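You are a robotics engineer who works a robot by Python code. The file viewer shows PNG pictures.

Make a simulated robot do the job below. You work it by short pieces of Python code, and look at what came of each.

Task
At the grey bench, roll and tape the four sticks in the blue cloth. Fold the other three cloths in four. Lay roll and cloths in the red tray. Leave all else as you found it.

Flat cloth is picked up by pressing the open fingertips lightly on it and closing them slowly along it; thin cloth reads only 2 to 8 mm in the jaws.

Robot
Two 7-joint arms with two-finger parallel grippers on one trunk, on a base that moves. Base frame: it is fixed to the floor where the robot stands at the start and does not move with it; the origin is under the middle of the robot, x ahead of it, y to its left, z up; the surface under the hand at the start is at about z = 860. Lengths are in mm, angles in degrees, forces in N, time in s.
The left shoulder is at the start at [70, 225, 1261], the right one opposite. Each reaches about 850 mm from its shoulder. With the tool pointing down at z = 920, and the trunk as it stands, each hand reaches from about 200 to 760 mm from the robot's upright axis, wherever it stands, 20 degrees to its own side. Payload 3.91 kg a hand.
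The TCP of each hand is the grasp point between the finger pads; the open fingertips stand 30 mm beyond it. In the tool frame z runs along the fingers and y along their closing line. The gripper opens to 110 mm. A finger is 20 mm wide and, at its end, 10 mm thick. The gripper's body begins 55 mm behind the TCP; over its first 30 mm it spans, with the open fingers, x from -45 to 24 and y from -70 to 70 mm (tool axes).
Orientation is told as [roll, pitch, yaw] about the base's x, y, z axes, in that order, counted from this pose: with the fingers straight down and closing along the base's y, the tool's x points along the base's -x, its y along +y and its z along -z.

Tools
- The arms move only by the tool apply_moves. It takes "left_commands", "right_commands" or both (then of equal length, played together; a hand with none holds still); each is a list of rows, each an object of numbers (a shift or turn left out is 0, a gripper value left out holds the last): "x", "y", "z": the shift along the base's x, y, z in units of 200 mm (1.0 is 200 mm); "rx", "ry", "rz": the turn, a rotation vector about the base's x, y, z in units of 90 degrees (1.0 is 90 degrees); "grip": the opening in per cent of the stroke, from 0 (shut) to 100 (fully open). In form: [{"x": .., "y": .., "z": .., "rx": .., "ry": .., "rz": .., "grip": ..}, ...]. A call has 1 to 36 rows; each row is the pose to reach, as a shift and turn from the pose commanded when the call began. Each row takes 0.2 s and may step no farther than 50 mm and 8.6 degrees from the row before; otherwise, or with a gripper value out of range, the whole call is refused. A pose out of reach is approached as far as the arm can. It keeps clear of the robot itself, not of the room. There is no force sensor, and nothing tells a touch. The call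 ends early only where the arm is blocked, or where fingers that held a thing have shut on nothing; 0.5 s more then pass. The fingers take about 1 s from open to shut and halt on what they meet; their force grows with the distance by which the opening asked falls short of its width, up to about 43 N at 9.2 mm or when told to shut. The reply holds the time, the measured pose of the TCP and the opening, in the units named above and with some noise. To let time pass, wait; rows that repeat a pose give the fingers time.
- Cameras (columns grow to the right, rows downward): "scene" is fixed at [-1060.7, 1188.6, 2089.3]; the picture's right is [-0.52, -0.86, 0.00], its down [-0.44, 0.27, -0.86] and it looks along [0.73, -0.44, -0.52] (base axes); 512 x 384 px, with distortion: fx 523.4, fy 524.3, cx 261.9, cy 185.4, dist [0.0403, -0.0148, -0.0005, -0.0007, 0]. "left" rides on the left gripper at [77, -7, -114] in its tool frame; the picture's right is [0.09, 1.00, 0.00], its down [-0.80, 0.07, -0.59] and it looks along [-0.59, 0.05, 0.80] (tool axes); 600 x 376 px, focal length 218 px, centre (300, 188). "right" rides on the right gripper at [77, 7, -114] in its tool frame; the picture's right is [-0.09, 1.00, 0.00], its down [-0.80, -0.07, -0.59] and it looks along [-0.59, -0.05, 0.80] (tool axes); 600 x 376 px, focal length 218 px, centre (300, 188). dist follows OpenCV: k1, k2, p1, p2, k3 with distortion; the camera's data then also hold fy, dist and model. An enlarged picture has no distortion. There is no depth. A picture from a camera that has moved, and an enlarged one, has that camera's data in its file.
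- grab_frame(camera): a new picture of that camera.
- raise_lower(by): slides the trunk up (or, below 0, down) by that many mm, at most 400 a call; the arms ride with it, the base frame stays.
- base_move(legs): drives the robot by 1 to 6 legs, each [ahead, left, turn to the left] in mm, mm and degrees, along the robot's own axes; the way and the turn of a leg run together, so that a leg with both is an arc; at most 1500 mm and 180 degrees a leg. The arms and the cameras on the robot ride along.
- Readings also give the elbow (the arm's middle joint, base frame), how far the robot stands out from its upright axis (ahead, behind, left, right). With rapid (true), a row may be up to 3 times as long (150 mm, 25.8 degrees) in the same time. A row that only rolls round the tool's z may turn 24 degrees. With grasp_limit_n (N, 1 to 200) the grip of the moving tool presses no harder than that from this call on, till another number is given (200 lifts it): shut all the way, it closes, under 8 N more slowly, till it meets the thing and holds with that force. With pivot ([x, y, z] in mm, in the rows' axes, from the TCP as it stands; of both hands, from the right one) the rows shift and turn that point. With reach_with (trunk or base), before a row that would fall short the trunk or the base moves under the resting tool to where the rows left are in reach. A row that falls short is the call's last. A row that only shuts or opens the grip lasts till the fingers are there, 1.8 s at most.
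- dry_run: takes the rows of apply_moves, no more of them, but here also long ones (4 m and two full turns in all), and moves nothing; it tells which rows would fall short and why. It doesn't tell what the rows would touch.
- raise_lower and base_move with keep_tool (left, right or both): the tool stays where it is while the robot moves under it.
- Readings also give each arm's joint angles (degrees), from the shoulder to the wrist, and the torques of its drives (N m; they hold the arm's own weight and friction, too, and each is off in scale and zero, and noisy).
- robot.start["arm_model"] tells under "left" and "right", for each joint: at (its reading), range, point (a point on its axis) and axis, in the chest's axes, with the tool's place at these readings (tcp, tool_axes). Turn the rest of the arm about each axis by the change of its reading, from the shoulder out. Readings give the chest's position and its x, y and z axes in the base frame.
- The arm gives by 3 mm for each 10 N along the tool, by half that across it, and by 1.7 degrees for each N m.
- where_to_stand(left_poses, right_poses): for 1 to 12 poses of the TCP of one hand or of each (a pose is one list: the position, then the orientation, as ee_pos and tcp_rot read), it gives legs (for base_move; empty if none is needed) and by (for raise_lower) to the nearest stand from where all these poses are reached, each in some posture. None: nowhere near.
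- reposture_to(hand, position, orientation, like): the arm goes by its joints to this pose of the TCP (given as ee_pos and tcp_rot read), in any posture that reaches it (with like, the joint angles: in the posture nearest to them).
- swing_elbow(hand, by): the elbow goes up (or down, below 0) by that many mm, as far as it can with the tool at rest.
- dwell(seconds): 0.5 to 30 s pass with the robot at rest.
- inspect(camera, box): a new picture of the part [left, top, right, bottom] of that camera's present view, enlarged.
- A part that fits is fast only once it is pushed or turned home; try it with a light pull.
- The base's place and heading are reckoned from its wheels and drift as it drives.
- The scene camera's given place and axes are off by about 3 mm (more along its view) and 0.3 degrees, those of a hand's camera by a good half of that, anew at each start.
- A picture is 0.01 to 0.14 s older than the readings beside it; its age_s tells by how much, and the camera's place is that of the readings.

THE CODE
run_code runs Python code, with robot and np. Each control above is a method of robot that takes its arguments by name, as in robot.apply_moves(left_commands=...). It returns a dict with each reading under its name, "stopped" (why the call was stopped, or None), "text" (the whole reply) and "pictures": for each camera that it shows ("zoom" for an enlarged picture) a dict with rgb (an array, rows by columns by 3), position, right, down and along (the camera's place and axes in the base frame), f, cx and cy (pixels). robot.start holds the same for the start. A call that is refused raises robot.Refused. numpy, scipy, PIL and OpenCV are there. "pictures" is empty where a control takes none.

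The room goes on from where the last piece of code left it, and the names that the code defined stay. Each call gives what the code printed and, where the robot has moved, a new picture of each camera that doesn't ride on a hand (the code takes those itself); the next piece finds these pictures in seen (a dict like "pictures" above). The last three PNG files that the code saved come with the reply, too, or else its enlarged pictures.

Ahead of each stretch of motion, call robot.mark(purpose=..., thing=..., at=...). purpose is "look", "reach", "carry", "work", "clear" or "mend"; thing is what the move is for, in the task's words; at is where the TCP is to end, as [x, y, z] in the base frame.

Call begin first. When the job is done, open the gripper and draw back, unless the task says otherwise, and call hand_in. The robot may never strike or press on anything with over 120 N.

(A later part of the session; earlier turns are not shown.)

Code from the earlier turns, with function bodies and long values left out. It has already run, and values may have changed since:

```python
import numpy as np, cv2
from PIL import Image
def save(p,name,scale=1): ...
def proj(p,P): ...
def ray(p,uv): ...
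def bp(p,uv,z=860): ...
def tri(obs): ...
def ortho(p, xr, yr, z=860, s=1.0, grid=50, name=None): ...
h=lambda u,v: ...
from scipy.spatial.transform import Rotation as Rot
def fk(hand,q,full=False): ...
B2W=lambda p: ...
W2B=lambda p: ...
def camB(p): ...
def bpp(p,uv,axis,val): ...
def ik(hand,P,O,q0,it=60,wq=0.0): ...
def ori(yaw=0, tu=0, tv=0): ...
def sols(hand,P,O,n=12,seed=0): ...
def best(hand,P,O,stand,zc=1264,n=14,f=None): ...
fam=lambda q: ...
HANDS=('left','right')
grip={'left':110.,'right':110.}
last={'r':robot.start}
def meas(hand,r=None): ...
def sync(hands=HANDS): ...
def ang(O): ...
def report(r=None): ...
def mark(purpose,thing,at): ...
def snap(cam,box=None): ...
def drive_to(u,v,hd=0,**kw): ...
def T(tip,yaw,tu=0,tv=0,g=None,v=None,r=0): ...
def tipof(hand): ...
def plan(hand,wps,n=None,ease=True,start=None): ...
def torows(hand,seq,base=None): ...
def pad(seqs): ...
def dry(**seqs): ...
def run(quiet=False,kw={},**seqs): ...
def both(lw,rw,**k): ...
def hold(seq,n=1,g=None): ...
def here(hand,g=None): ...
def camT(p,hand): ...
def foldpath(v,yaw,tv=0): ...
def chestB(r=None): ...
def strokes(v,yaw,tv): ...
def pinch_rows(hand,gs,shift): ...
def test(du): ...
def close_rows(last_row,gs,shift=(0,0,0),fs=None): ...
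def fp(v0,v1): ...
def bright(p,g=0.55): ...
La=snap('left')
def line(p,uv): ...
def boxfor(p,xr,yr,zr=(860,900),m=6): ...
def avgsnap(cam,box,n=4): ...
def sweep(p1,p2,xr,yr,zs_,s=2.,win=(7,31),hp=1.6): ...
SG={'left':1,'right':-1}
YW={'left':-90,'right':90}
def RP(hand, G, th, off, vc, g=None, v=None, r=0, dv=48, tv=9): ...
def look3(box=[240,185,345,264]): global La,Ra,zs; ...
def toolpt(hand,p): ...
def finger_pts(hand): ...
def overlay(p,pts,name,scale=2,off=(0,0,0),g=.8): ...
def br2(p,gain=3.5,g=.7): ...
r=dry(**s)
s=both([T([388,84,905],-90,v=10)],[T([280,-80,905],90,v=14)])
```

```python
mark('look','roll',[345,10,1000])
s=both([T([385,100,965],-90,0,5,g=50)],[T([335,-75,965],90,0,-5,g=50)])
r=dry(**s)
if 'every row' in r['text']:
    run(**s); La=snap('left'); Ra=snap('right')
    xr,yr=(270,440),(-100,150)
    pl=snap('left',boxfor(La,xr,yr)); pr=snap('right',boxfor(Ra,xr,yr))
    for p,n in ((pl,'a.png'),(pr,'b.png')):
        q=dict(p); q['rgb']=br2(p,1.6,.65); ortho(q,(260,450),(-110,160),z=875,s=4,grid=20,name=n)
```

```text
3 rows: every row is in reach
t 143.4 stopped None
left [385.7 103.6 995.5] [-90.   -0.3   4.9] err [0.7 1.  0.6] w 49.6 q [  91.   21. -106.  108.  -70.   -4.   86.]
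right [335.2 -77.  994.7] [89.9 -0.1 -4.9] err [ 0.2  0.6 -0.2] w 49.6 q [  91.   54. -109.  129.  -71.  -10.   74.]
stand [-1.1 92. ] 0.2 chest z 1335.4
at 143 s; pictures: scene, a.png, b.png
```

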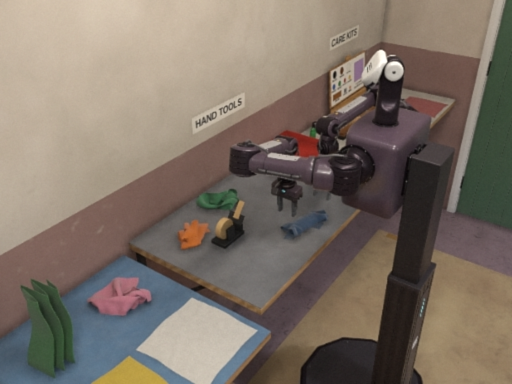

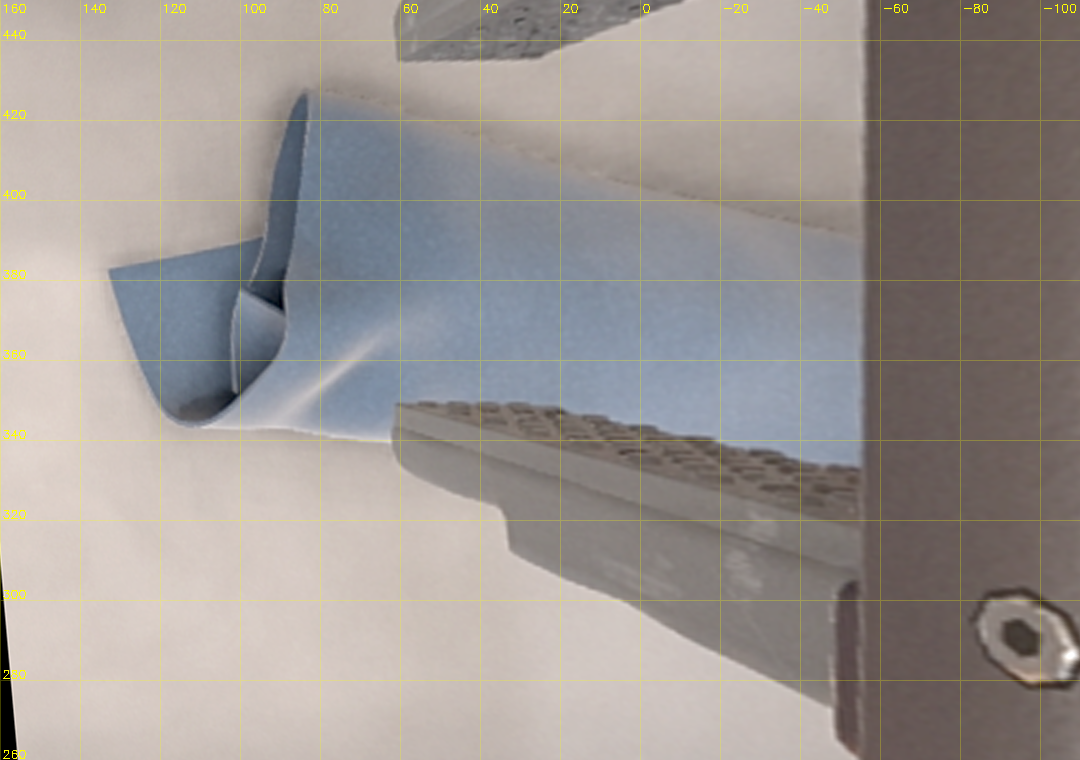

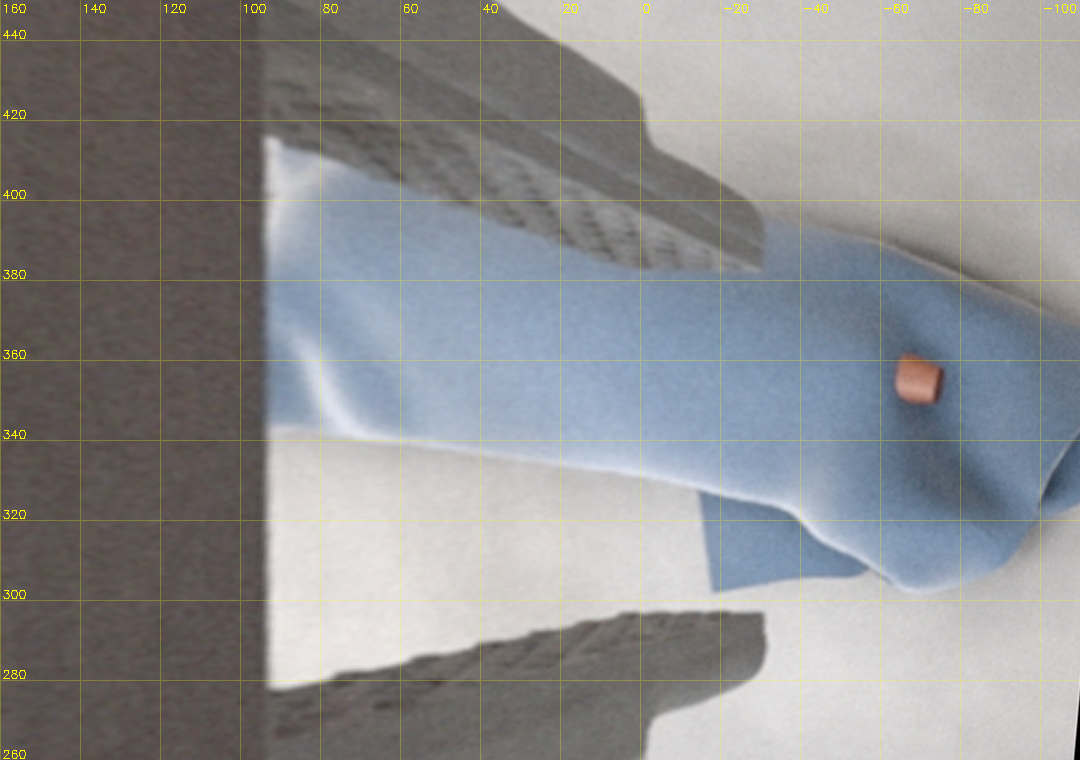

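```python
zs=snap('scene',[275,200,335,245]); Image.fromarray(br2(zs,1.5,.7)).resize((1024,768),Image.LANCZOS).save('a.png')
pr=avgsnap('right',[235,45,345,150],3); Image.fromarray(br2(pr,1.9,.6)).resize((1200,752),Image.LANCZOS).save('b.png')
for zc in (1200,1264,1335):
  for x in (260,300,340):
    print(zc,x,[ (tu,(lambda b: b and b[0])(best('right',T([x,44,903],90,tu,-9)['P'],ori(90,tu,-9),(0,92),zc,n=8,f=fam))) for tu in (0,60,70,80)])
```

```text
1200 260 [(0, 2), (60, 19), (70, 12), (80, 6)]
1200 300 [(0, 8), (60, 12), (70, 7), (80, None)]
1200 340 [(0, 16), (60, 9), (70, None), (80, None)]
1264 260 [(0, 8), (60, 20), (70, 13), (80, 1)]
1264 300 [(0, 13), (60, 14), (70, 2), (80, None)]
1264 340 [(0, 20), (60, 6), (70, None), (80, None)]
1335 260 [(0, 16), (60, 17), (70, 6), (80, None)]
1335 300 [(0, 21), (60, 12), (70, None), (80, None)]
1335 340 [(0, 27), (60, None), (70, None), (80, None)]
at 143 s; pictures: a.png, b.png
```

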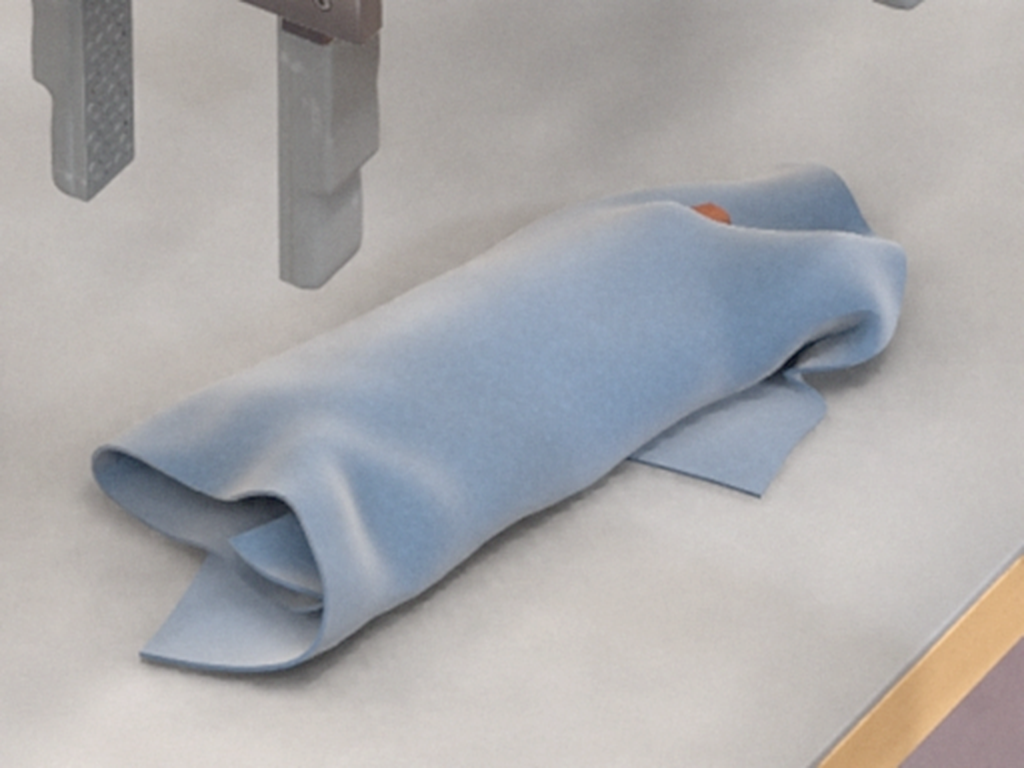

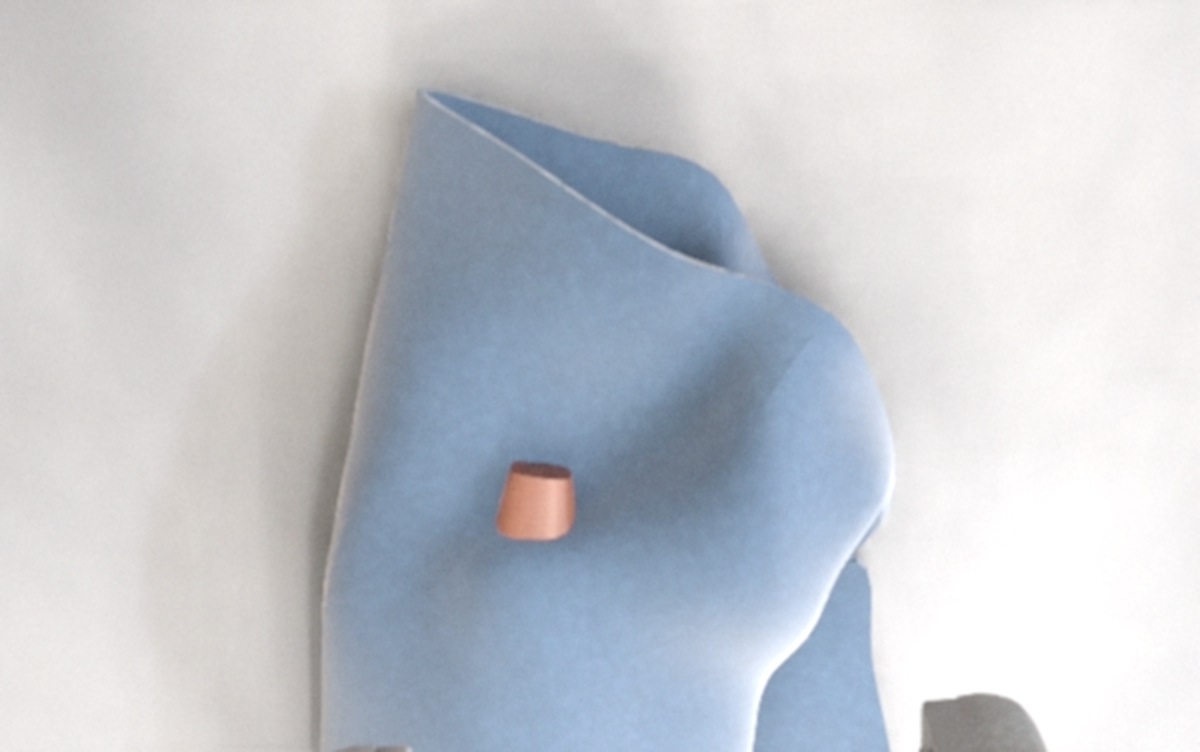

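```python
X,e=tri([(pr,h(541,468)),(zs,h(722,208))]); print(X,e)
ax=np.array([np.sin(np.radians(11)),np.cos(np.radians(11)),0]); nr=np.array([ax[1],-ax[0],0])
tipc=X-np.array([0,0,3.5])
p0=tipc-ax*17-nr*9; p0[2]=tipc[2]-3
print(p0)
mark('mend','red stick',p0+ax*24+[0,0,30])
s=plan('right',[T(p0+[0,0,30],79,g=8,r=12),T(p0,79,v=12)])
s+=plan('right',[T(p0+ax*24,79,v=6)],start=s[-1],ease=False)
s+=plan('right',[T(p0+ax*10+[0,0,8],79,v=12,r=5),T(p0+ax*5+[0,0,55],79,v=25,g=40)],start=s[-1])
r=dry(right=s)
if 'every row' in r['text'] and 876<X[2]<900:
    run(right=s); look3([275,200,335,245])
```

```text
[351.5 -79.5 886.2] [array([ 2.2, -1.2]), array([-1.6, -0.3])]
[339.4 -94.5 879.7]
16 rows: every row is in reach
t 147.0 stopped None
left [385.8 103.8 995.5] [-90.   -0.4   4.9] err [0.8 1.2 0.6] w 49.6 q [  91.   21. -106.  108.  -70.   -4.   86.]
right [340.7 -89.3 964.1] [79.2 -0.  -0.1] err [ 0.3  0.3 -0.6] w 40.4 q [  86.   50. -110.  124.  -73.  -15.   83.]
stand [-1.1 92. ] 0.2 chest z 1336.3
at 147 s; pictures: scene, a.png, b.png, c.png
```

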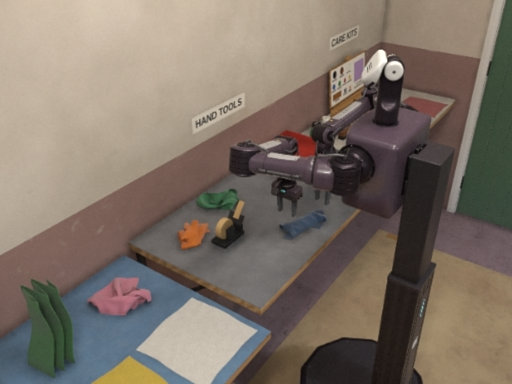

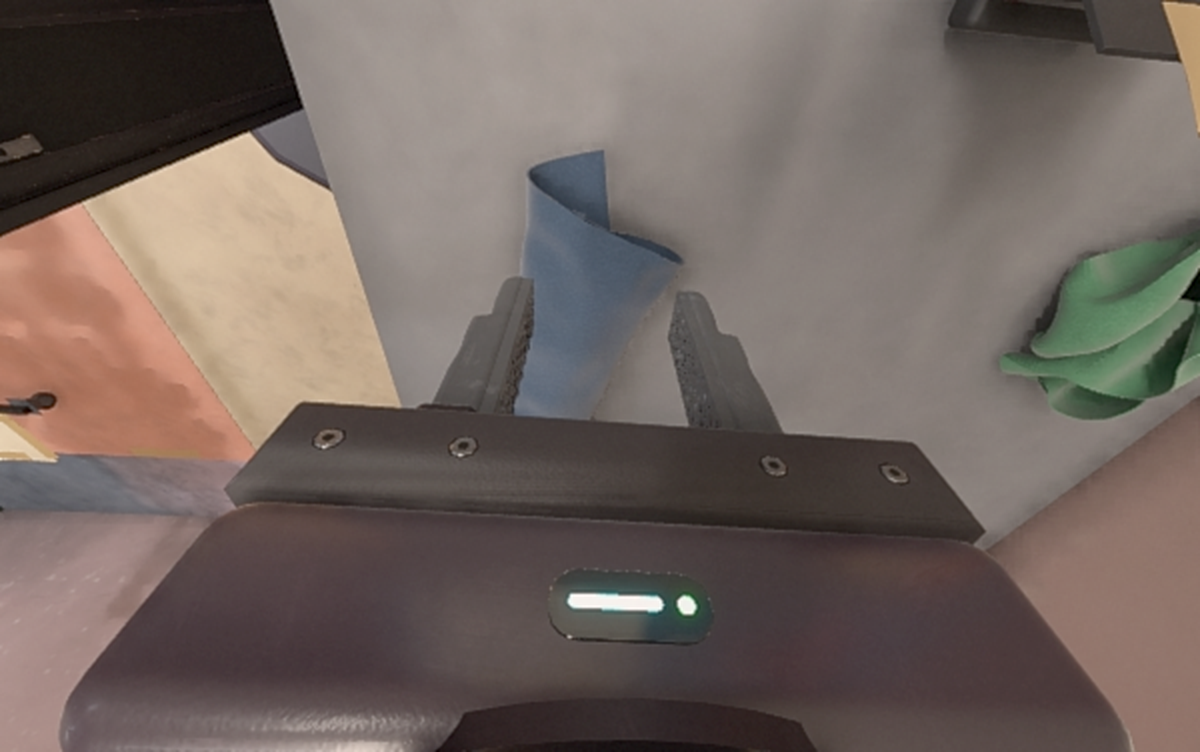

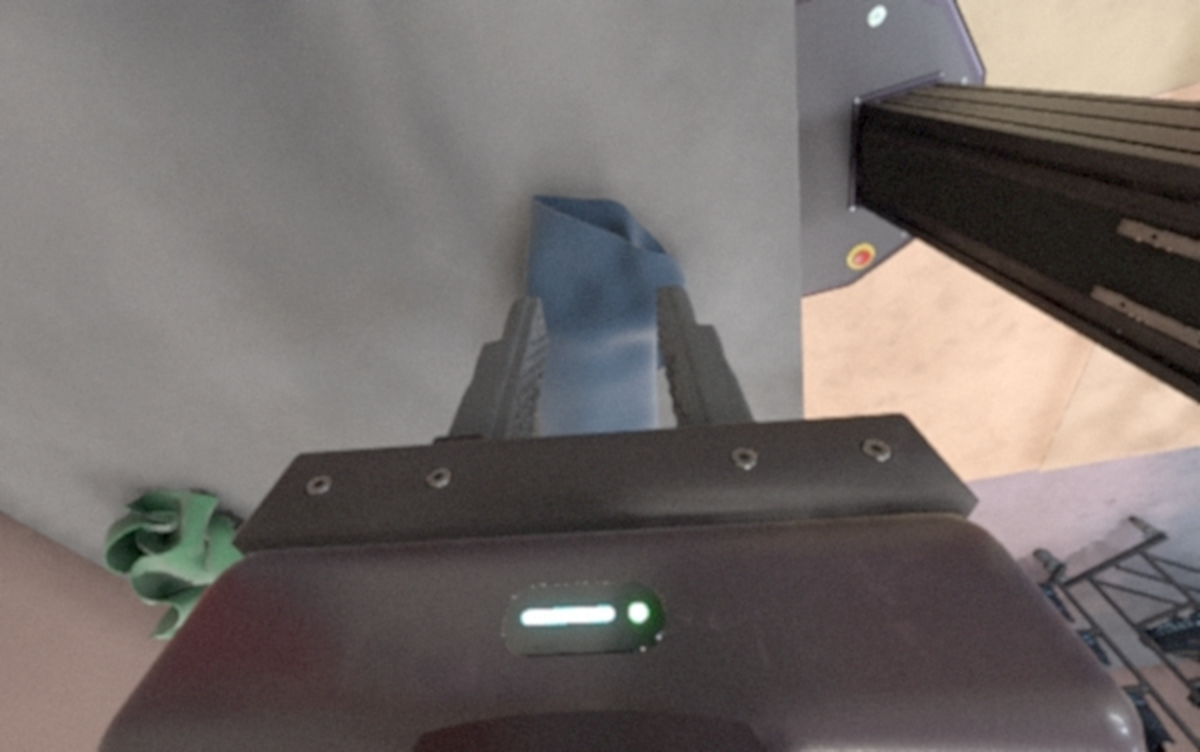

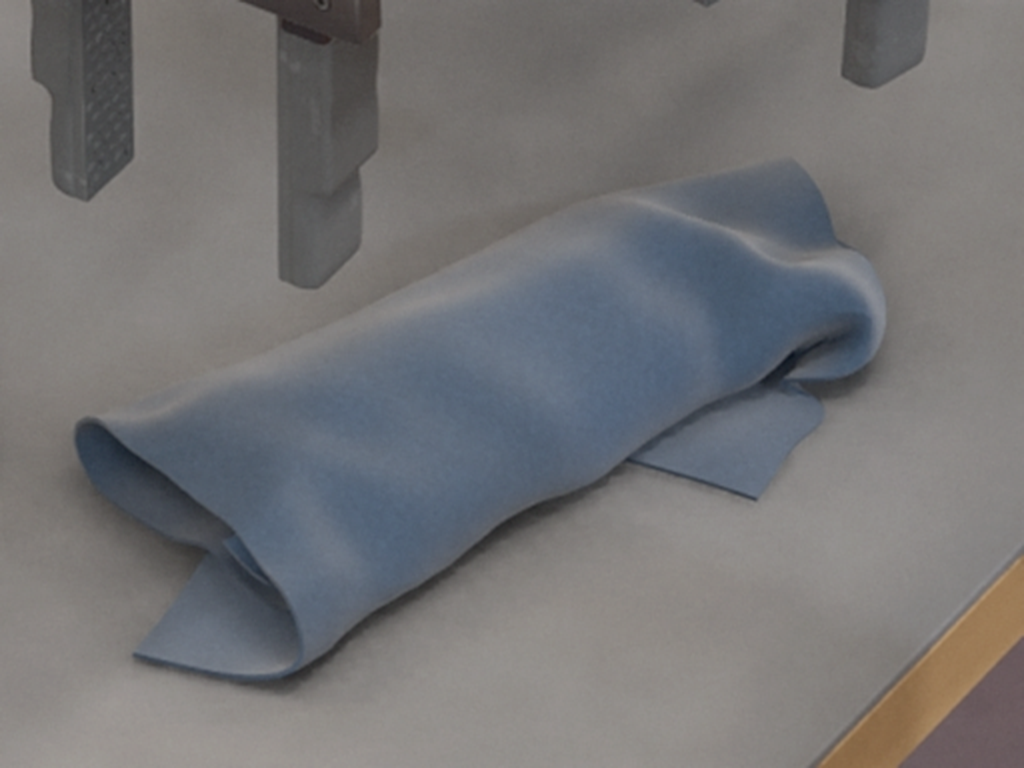

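```python
def maps(ps,xr,yr,z,s=2.2,name='a.png',cols=2,grid=20,gain=1.6):
    ims=[]
    for p in ps:
        q=dict(p); q['rgb']=br2(p,gain,.65); ims.append(ortho(q,xr,yr,z=z,s=s,grid=grid))
    while len(ims)%cols: ims.append(ims[0]*0)
    Image.fromarray(np.vstack([np.hstack(ims[i:i+cols]) for i in range(0,len(ims),cols)])).save(name)
maps([La,Ra,zs],(270,450),(-130,150),872)
print(La['position'],Ra['position'])
```

```text
[ 377.8  189.8 1103.3] [ 319.4 -163.3 1077.4]
at 147 s; pictures: a.png
```

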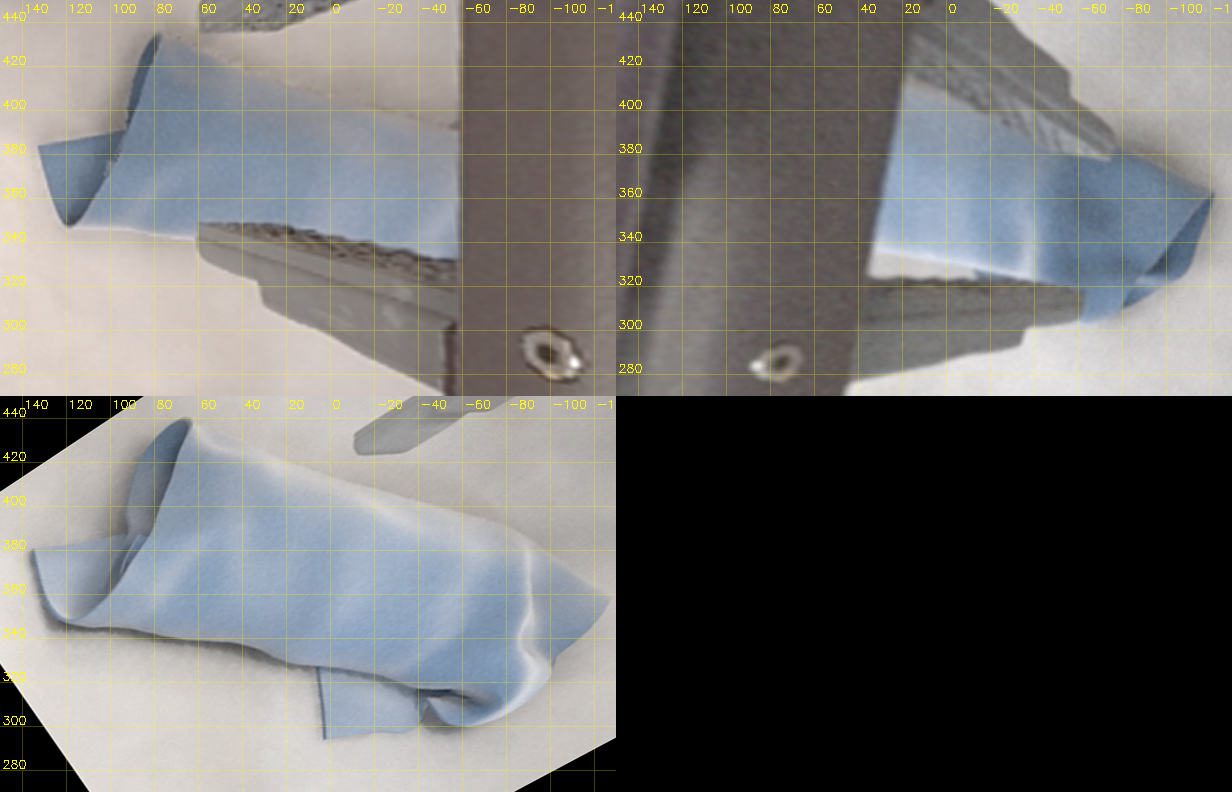

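```python
mark('reach','roll',[369,4,896])
drive_to(55,15)
def RQ(hand,C,th,psi,up=0,g=None,v=None,r=0,dv=47,tv=9,lat=0):
    # C: tip-centre midway between the hands; psi: yaw of the roll; up: draw back along the tool; lat: along closing line
    Rz=Rot.from_rotvec([0,0,np.radians(psi)]).as_matrix(); t=np.radians(th)
    d=np.array([np.sin(t)*up+np.cos(t)*lat,SG[hand]*dv,np.cos(t)*up-np.sin(t)*lat])
    O=Rz@ori(YW[hand],th,SG[hand]*tv); tip=np.array(C,float)+Rz@d
    return dict(P=tip-30*O[:,2],O=O,g=g,v=v,r=r)
C=np.array([369,4,865.5])
s=both([RQ('left',C,0,-12.5,up=55,g=100,r=18),RQ('left',C,0,-12.5,v=18)],[RQ('right',C,0,-12.5,up=55,g=96,r=18),RQ('right',C,0,-12.5,v=18)])
for k in HANDS:
    P,O,g0=s[k][-1]; s[k]+=[(P,O,float(g)) for g in (84,74,66,58,58)]
st={k:[RQ(k,[366,4,890],6,-10,v=16,r=6),RQ(k,[355,4,908],30,-4,v=16,r=6),RQ(k,[345,4,903],62,0,v=16)] for k in HANDS}
t={k:s[k]+plan(k,st[k],start=s[k][-1],n=12) for k in HANDS}
r=dry(**t)
if 'every row' in r['text']:
    run(**s,kw=dict(grasp_limit_n=8)); look3([270,195,345,251])
```

```text
t 149.0 stopped None
left [440.9  24.3 995.3] [-90.4  -0.1   4.8] err [0. 0. 0.] w 49.6 q [  91.   20. -105.  108.  -70.   -4.   87.]
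right [ 394.8 -168.1  964.6] [78.9  0.1 -0.1] err [0. 0. 0.] w 40.4 q [  86.   51. -110.  125.  -72.  -15.   83.]
stand [58.2 17.2] -0.2 chest z 1335.8
24 rows: every row is in reach
t 159.9 stopped None
left [380.1  53.7 895.6] [-102.5    1.9    8.8] err [-0.1 -0.8  0.5] w 56.9 q [  80.   26. -116.  111.  -56.  -16.   68.]
right [358.2 -46.2 895.6] [77.5 -1.8 -8.7] err [0.4 0.3 0.5] w 56.5 q [  73.   34. -111.  118.  -59.  -27.   90.]
stand [58.1 17.3] -0.2 chest z 1335.3
at 160 s; pictures: scene, a.png, b.png, c.png
```

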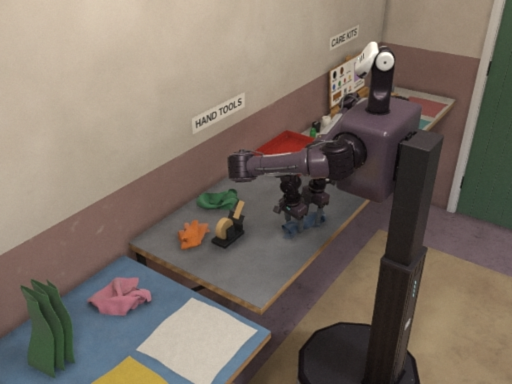

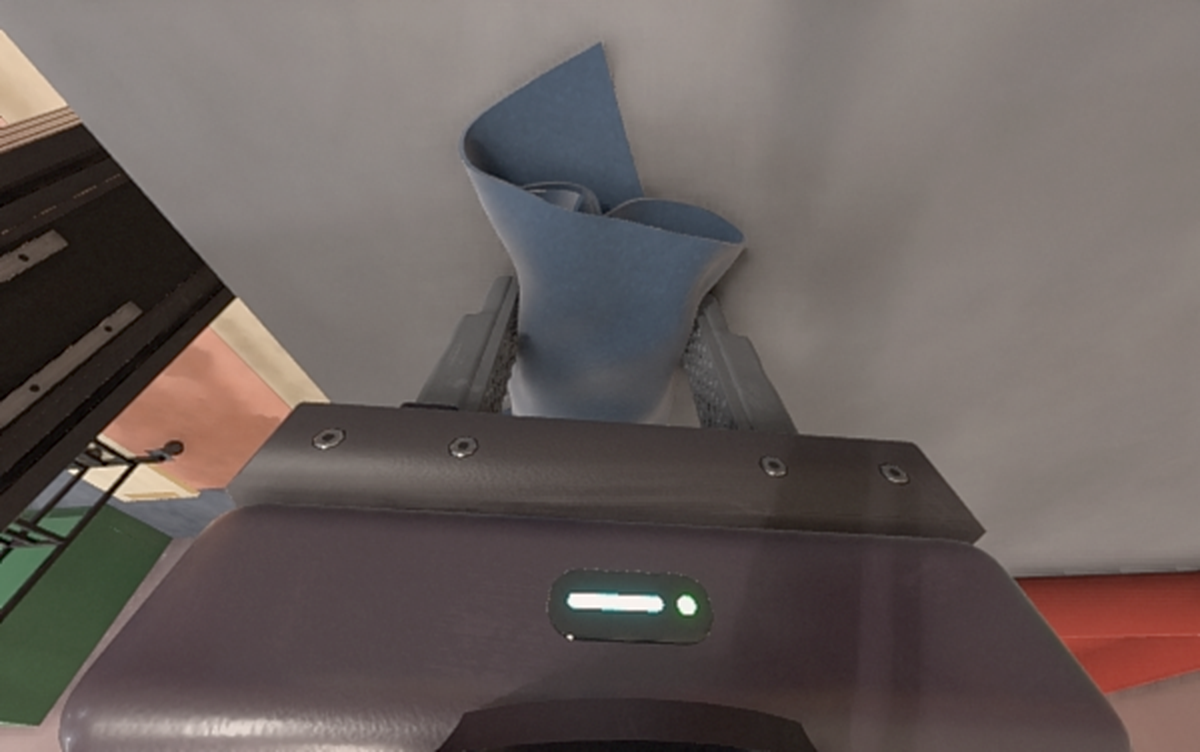

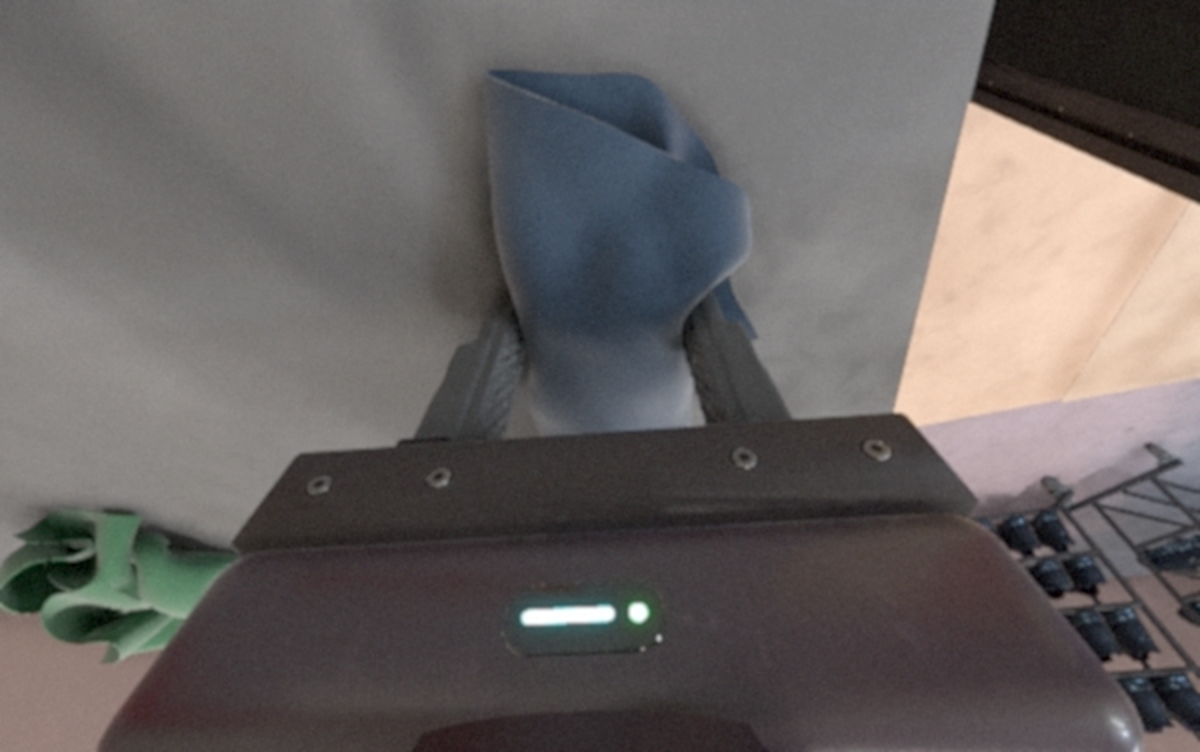

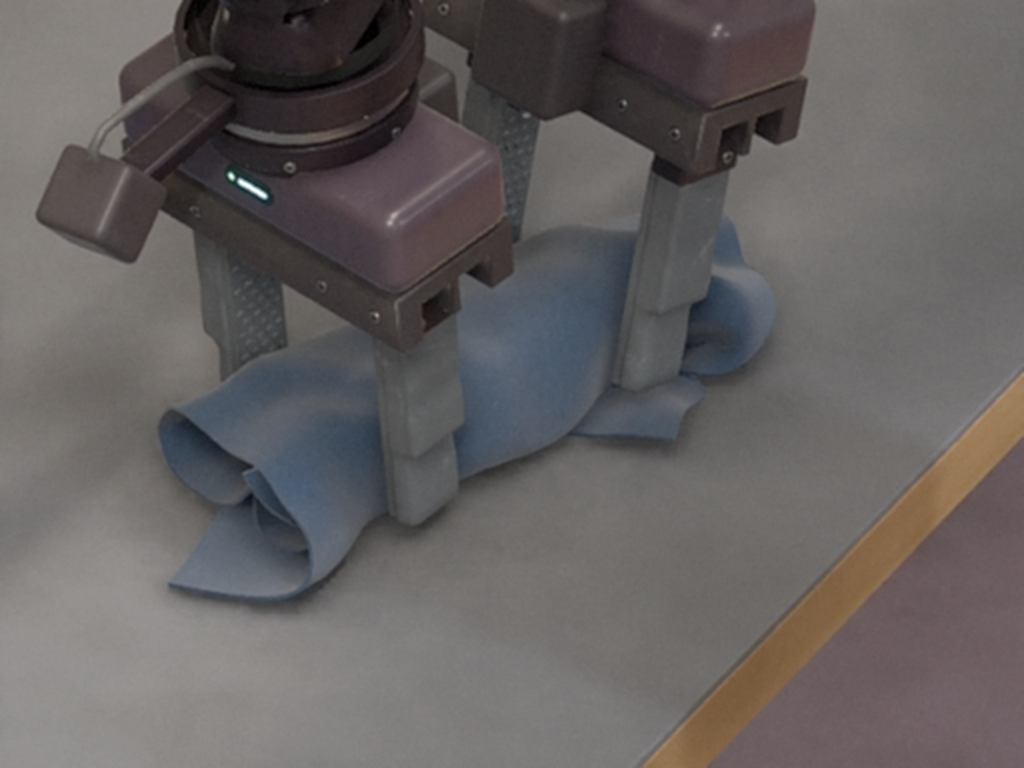

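```python
mark('work','roll',[369,4,896])
run(**{k:here(k,49)+here(k,41) for k in HANDS}); look3([270,195,345,251])
```

```text
!! time: 162.7
left_ee_pos: [325.4, 203.8, 896.4]
left_tcp_rot: [-1.3, -9.2, -78.4]
left_grip_width: 42.4
left_joint angles: [79.5, 25.9, -115.2, 110.5, -56.3, -14.7, 67.6]
left_joint torques: [10.97, -0.16, 8.66, 4.55, -0.23, 1.29, -0.02]
left_elbow: [218.0, 486.0, 1273.0]
right_ee_pos: [346.8, 103.7, 895.9]
right_tcp_rot: [-0.3, -8.9, 101.9]
right_grip_width: 45.4
right_joint angles: [72.7, 33.7, -111.0, 118.1, -58.8, -27.6, 89.4]
right_joint torques: [9.49, -0.39, 4.22, 4.49, 0.3, 3.22, 0.03]
right_elbow: [484.0, -178.0, 1248.0]
left joints allow a turn about the tool's z of: [250.0, -110.0]
right joints allow a turn about the tool's z of: [90.0, -280.0]
trunk travel left (down, up): [-828.0
t 162.7 stopped stopped in row 2 (left hand): the arm was blocked; the commanded pose is now the measured one
left [380.2  53.5 896.4] [-102.8    3.3    8.7] err [ 0.  -1.   1.3] w 42.4 q [  80.   26. -115.  110.  -56.  -15.   68.]
right [359.  -46.6 895.9] [77.7 -2.2 -8.6] err [ 1.1 -0.2  0.8] w 45.4 q [  73.   34. -111.  118.  -59.  -28.   89.]
stand [58.1 17.3] -0.2 chest z 1335.3
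Traceback (most recent call last):
  File "code65", line 3, in <module>
    run(**{k:here(k,49)+here(k,41) for k in HANDS}); look3([270,195,345,251])
    ~~~^^^^^^^^^^^^^^^^^^^^^^^^^^^^^^^^^^^^^^^^^^^^
  File "code9", line 48, in run
    print('!!',r['text'][:700]); report(); sync(tuple(seqs)); raise RuntimeError('stopped')
                                                              ^^^^^^^^^^^^^^^^^^^^^^^^^^^^^
RuntimeError: stopped
at 163 s; pictures: scene
```

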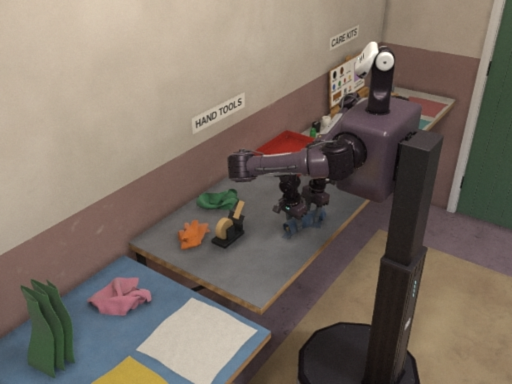

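```python
look3([270,195,345,251])
r=robot.grab_frame(camera='left'); print({k:v for k,v in r.items() if 'torq' in k or 'width' in k or k=='time'})
```

```text
{}
at 163 s; pictures: a.png, b.png, c.png
```

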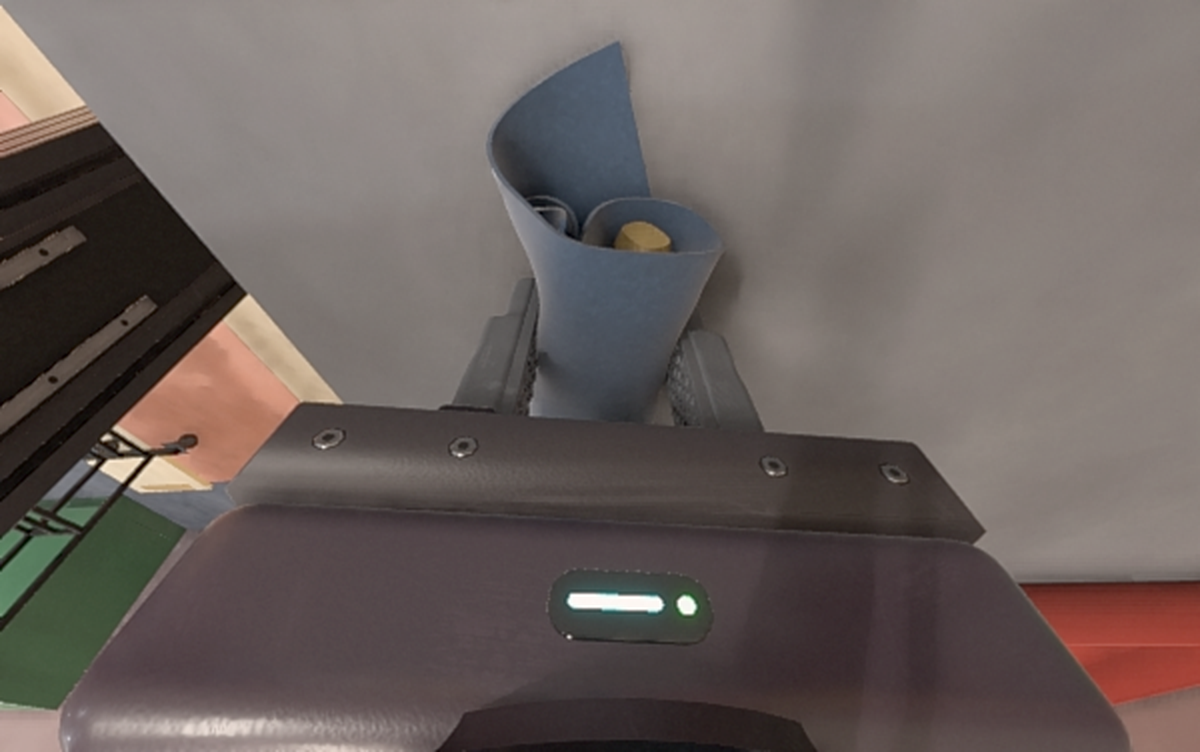

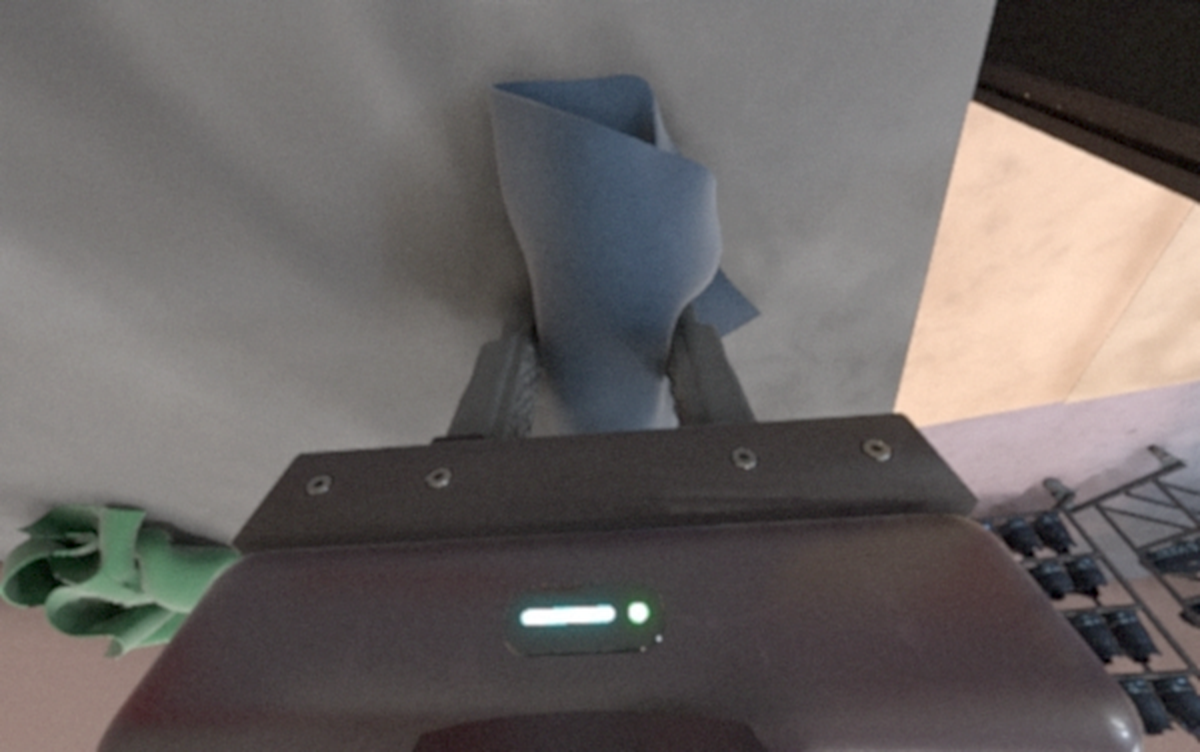

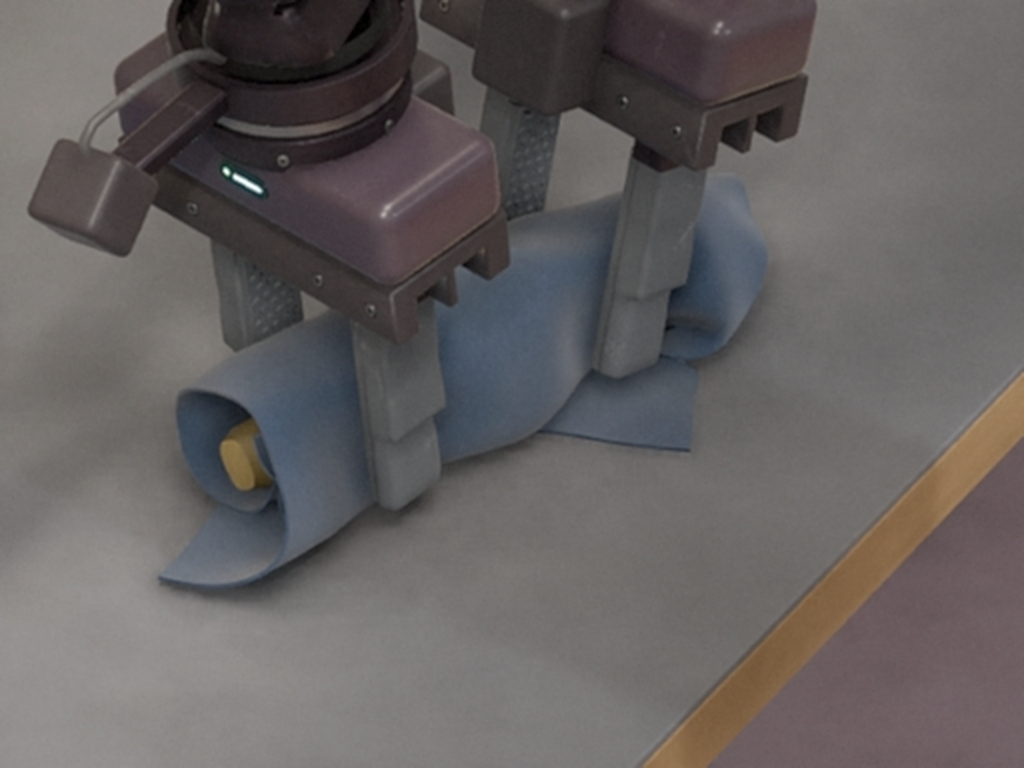

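```python
mark('mend','roll',[375,118,945])
for k in HANDS: grip[k]=last['r'][k+'_grip_width']
run(**{k:here(k,60)+here(k,78) for k in HANDS},kw=dict(grasp_limit_n=20),quiet=True)
print(last['r']['left_joint torques'],last['r']['right_joint torques'])
s=both([RQ('left',C,0,-12.5,up=60,v=20,r=15),T([362,112,930],-90,0,0,g=60)],[RQ('right',C,0,-12.5,up=60,v=20,r=15),T([400,-150,985],90,0,-10,g=70)])
r=dry(**s)
if 'every row' in r['text']:
    run(**s); look3([270,195,345,251]); maps([La,zs],(290,450),(0,170),866,s=3.4,name='b.png')
```

```text
[11.24, -0.25, 9.59, 2.73, 0.28, 0.02, 0.05] [12.42, 0.2, 5.54, 2.94, 0.34, 0.11, -0.03]
7 rows: every row is in reach
t 170.6 stopped None
left [361.7 112.2 960. ] [-89.9   0.   -0.1] err [-0.3  0.2  0. ] w 62.4 q [  87.   32. -112.  125.  -72.  -16.   92.]
right [ 398.9 -155.4 1014.3] [ 89.6  -0.1 -10.2] err [-1.1 -0.1 -0.2] w 70.0 q [  90.   61. -103.  130.  -70.   -5.   68.]
stand [58.1 17.3] -0.2 chest z 1335.4
at 171 s; pictures: scene, a.png, c.png, b.png
```

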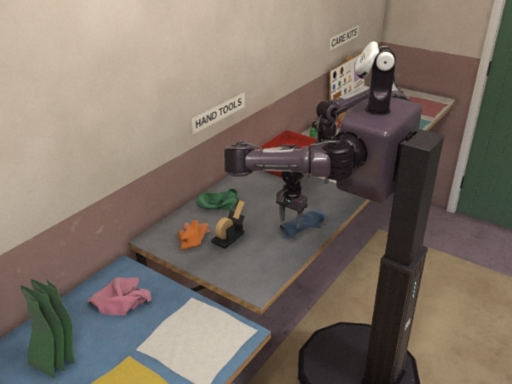

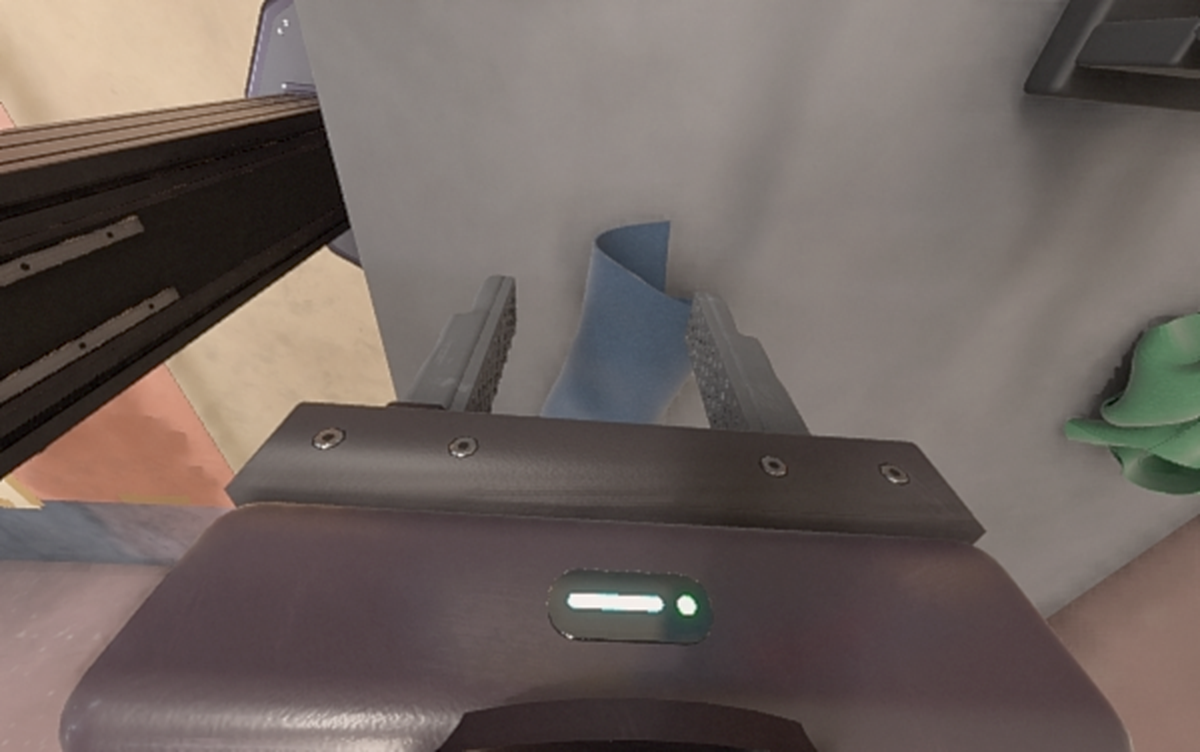

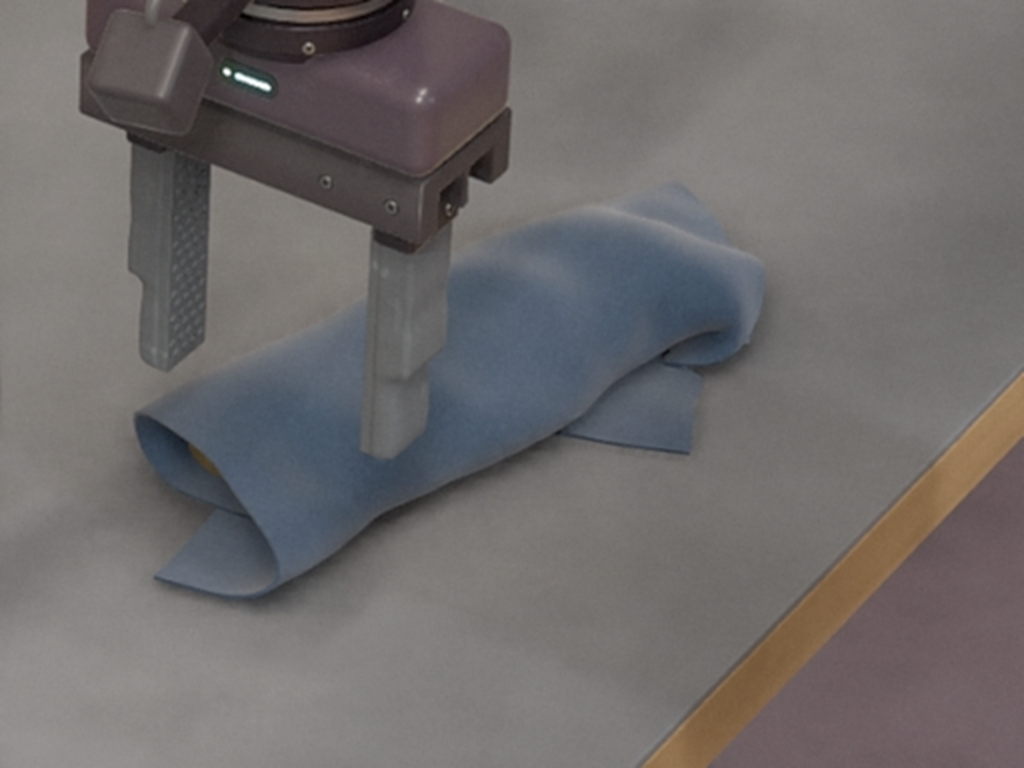

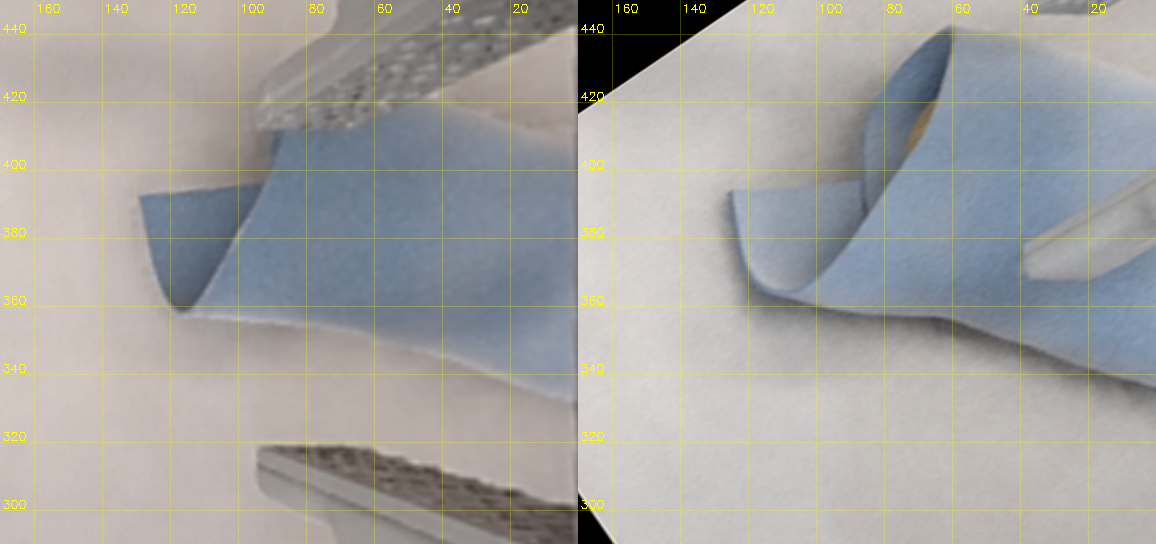

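```python
mark('mend','blue cloth',[372,115,891])
s=plan('left',[T([367,115,900],-90,g=38,r=10),T([367,115,860.5],-90,v=15)])
s+=close_rows(s[-1],[30,22,14,0],[9,0,0],fs=[0,.25,.5,.75,1])
run(left=s,kw=dict(grasp_limit_n=15))
if last['r']['left_grip_width']>1.2:
    s=plan('left',[T([385,118,900],-90,v=15,r=15),T([430,110,960],-90,v=20)]); run(left=s)
look3([255,175,345,243])
```

```text
t 173.9 stopped None
left [375.8 114.5 891.2] [-89.9  -0.    0.1] err [-0.2 -0.5  0.7] w 15.0 q [  80.   30. -117.  114.  -63.  -21.   82.]
right [ 399.3 -155.7 1014.4] [ 90.1   0.1 -10.2] err [-0.7 -0.5 -0.1] w 70.0 q [  90.   60. -103.  130.  -70.   -5.   67.]
stand [58.1 17.3] -0.2 chest z 1334.9
t 176.1 stopped None
left [430.1 109.8 990.4] [-90.   -0.1  -0. ] err [ 0.1 -0.2  0.4] w 1.9 q [  94.   31. -111.  116.  -72.   -6.   84.]
right [ 399.4 -155.6 1014.3] [ 90.1   0.1 -10.2] err [-0.6 -0.4 -0.2] w 70.0 q [  89.   60. -104.  130.  -70.   -6.   67.]
stand [58.1 17.3] -0.2 chest z 1338.0
at 176 s; pictures: scene, a.png, b.png, c.png
```

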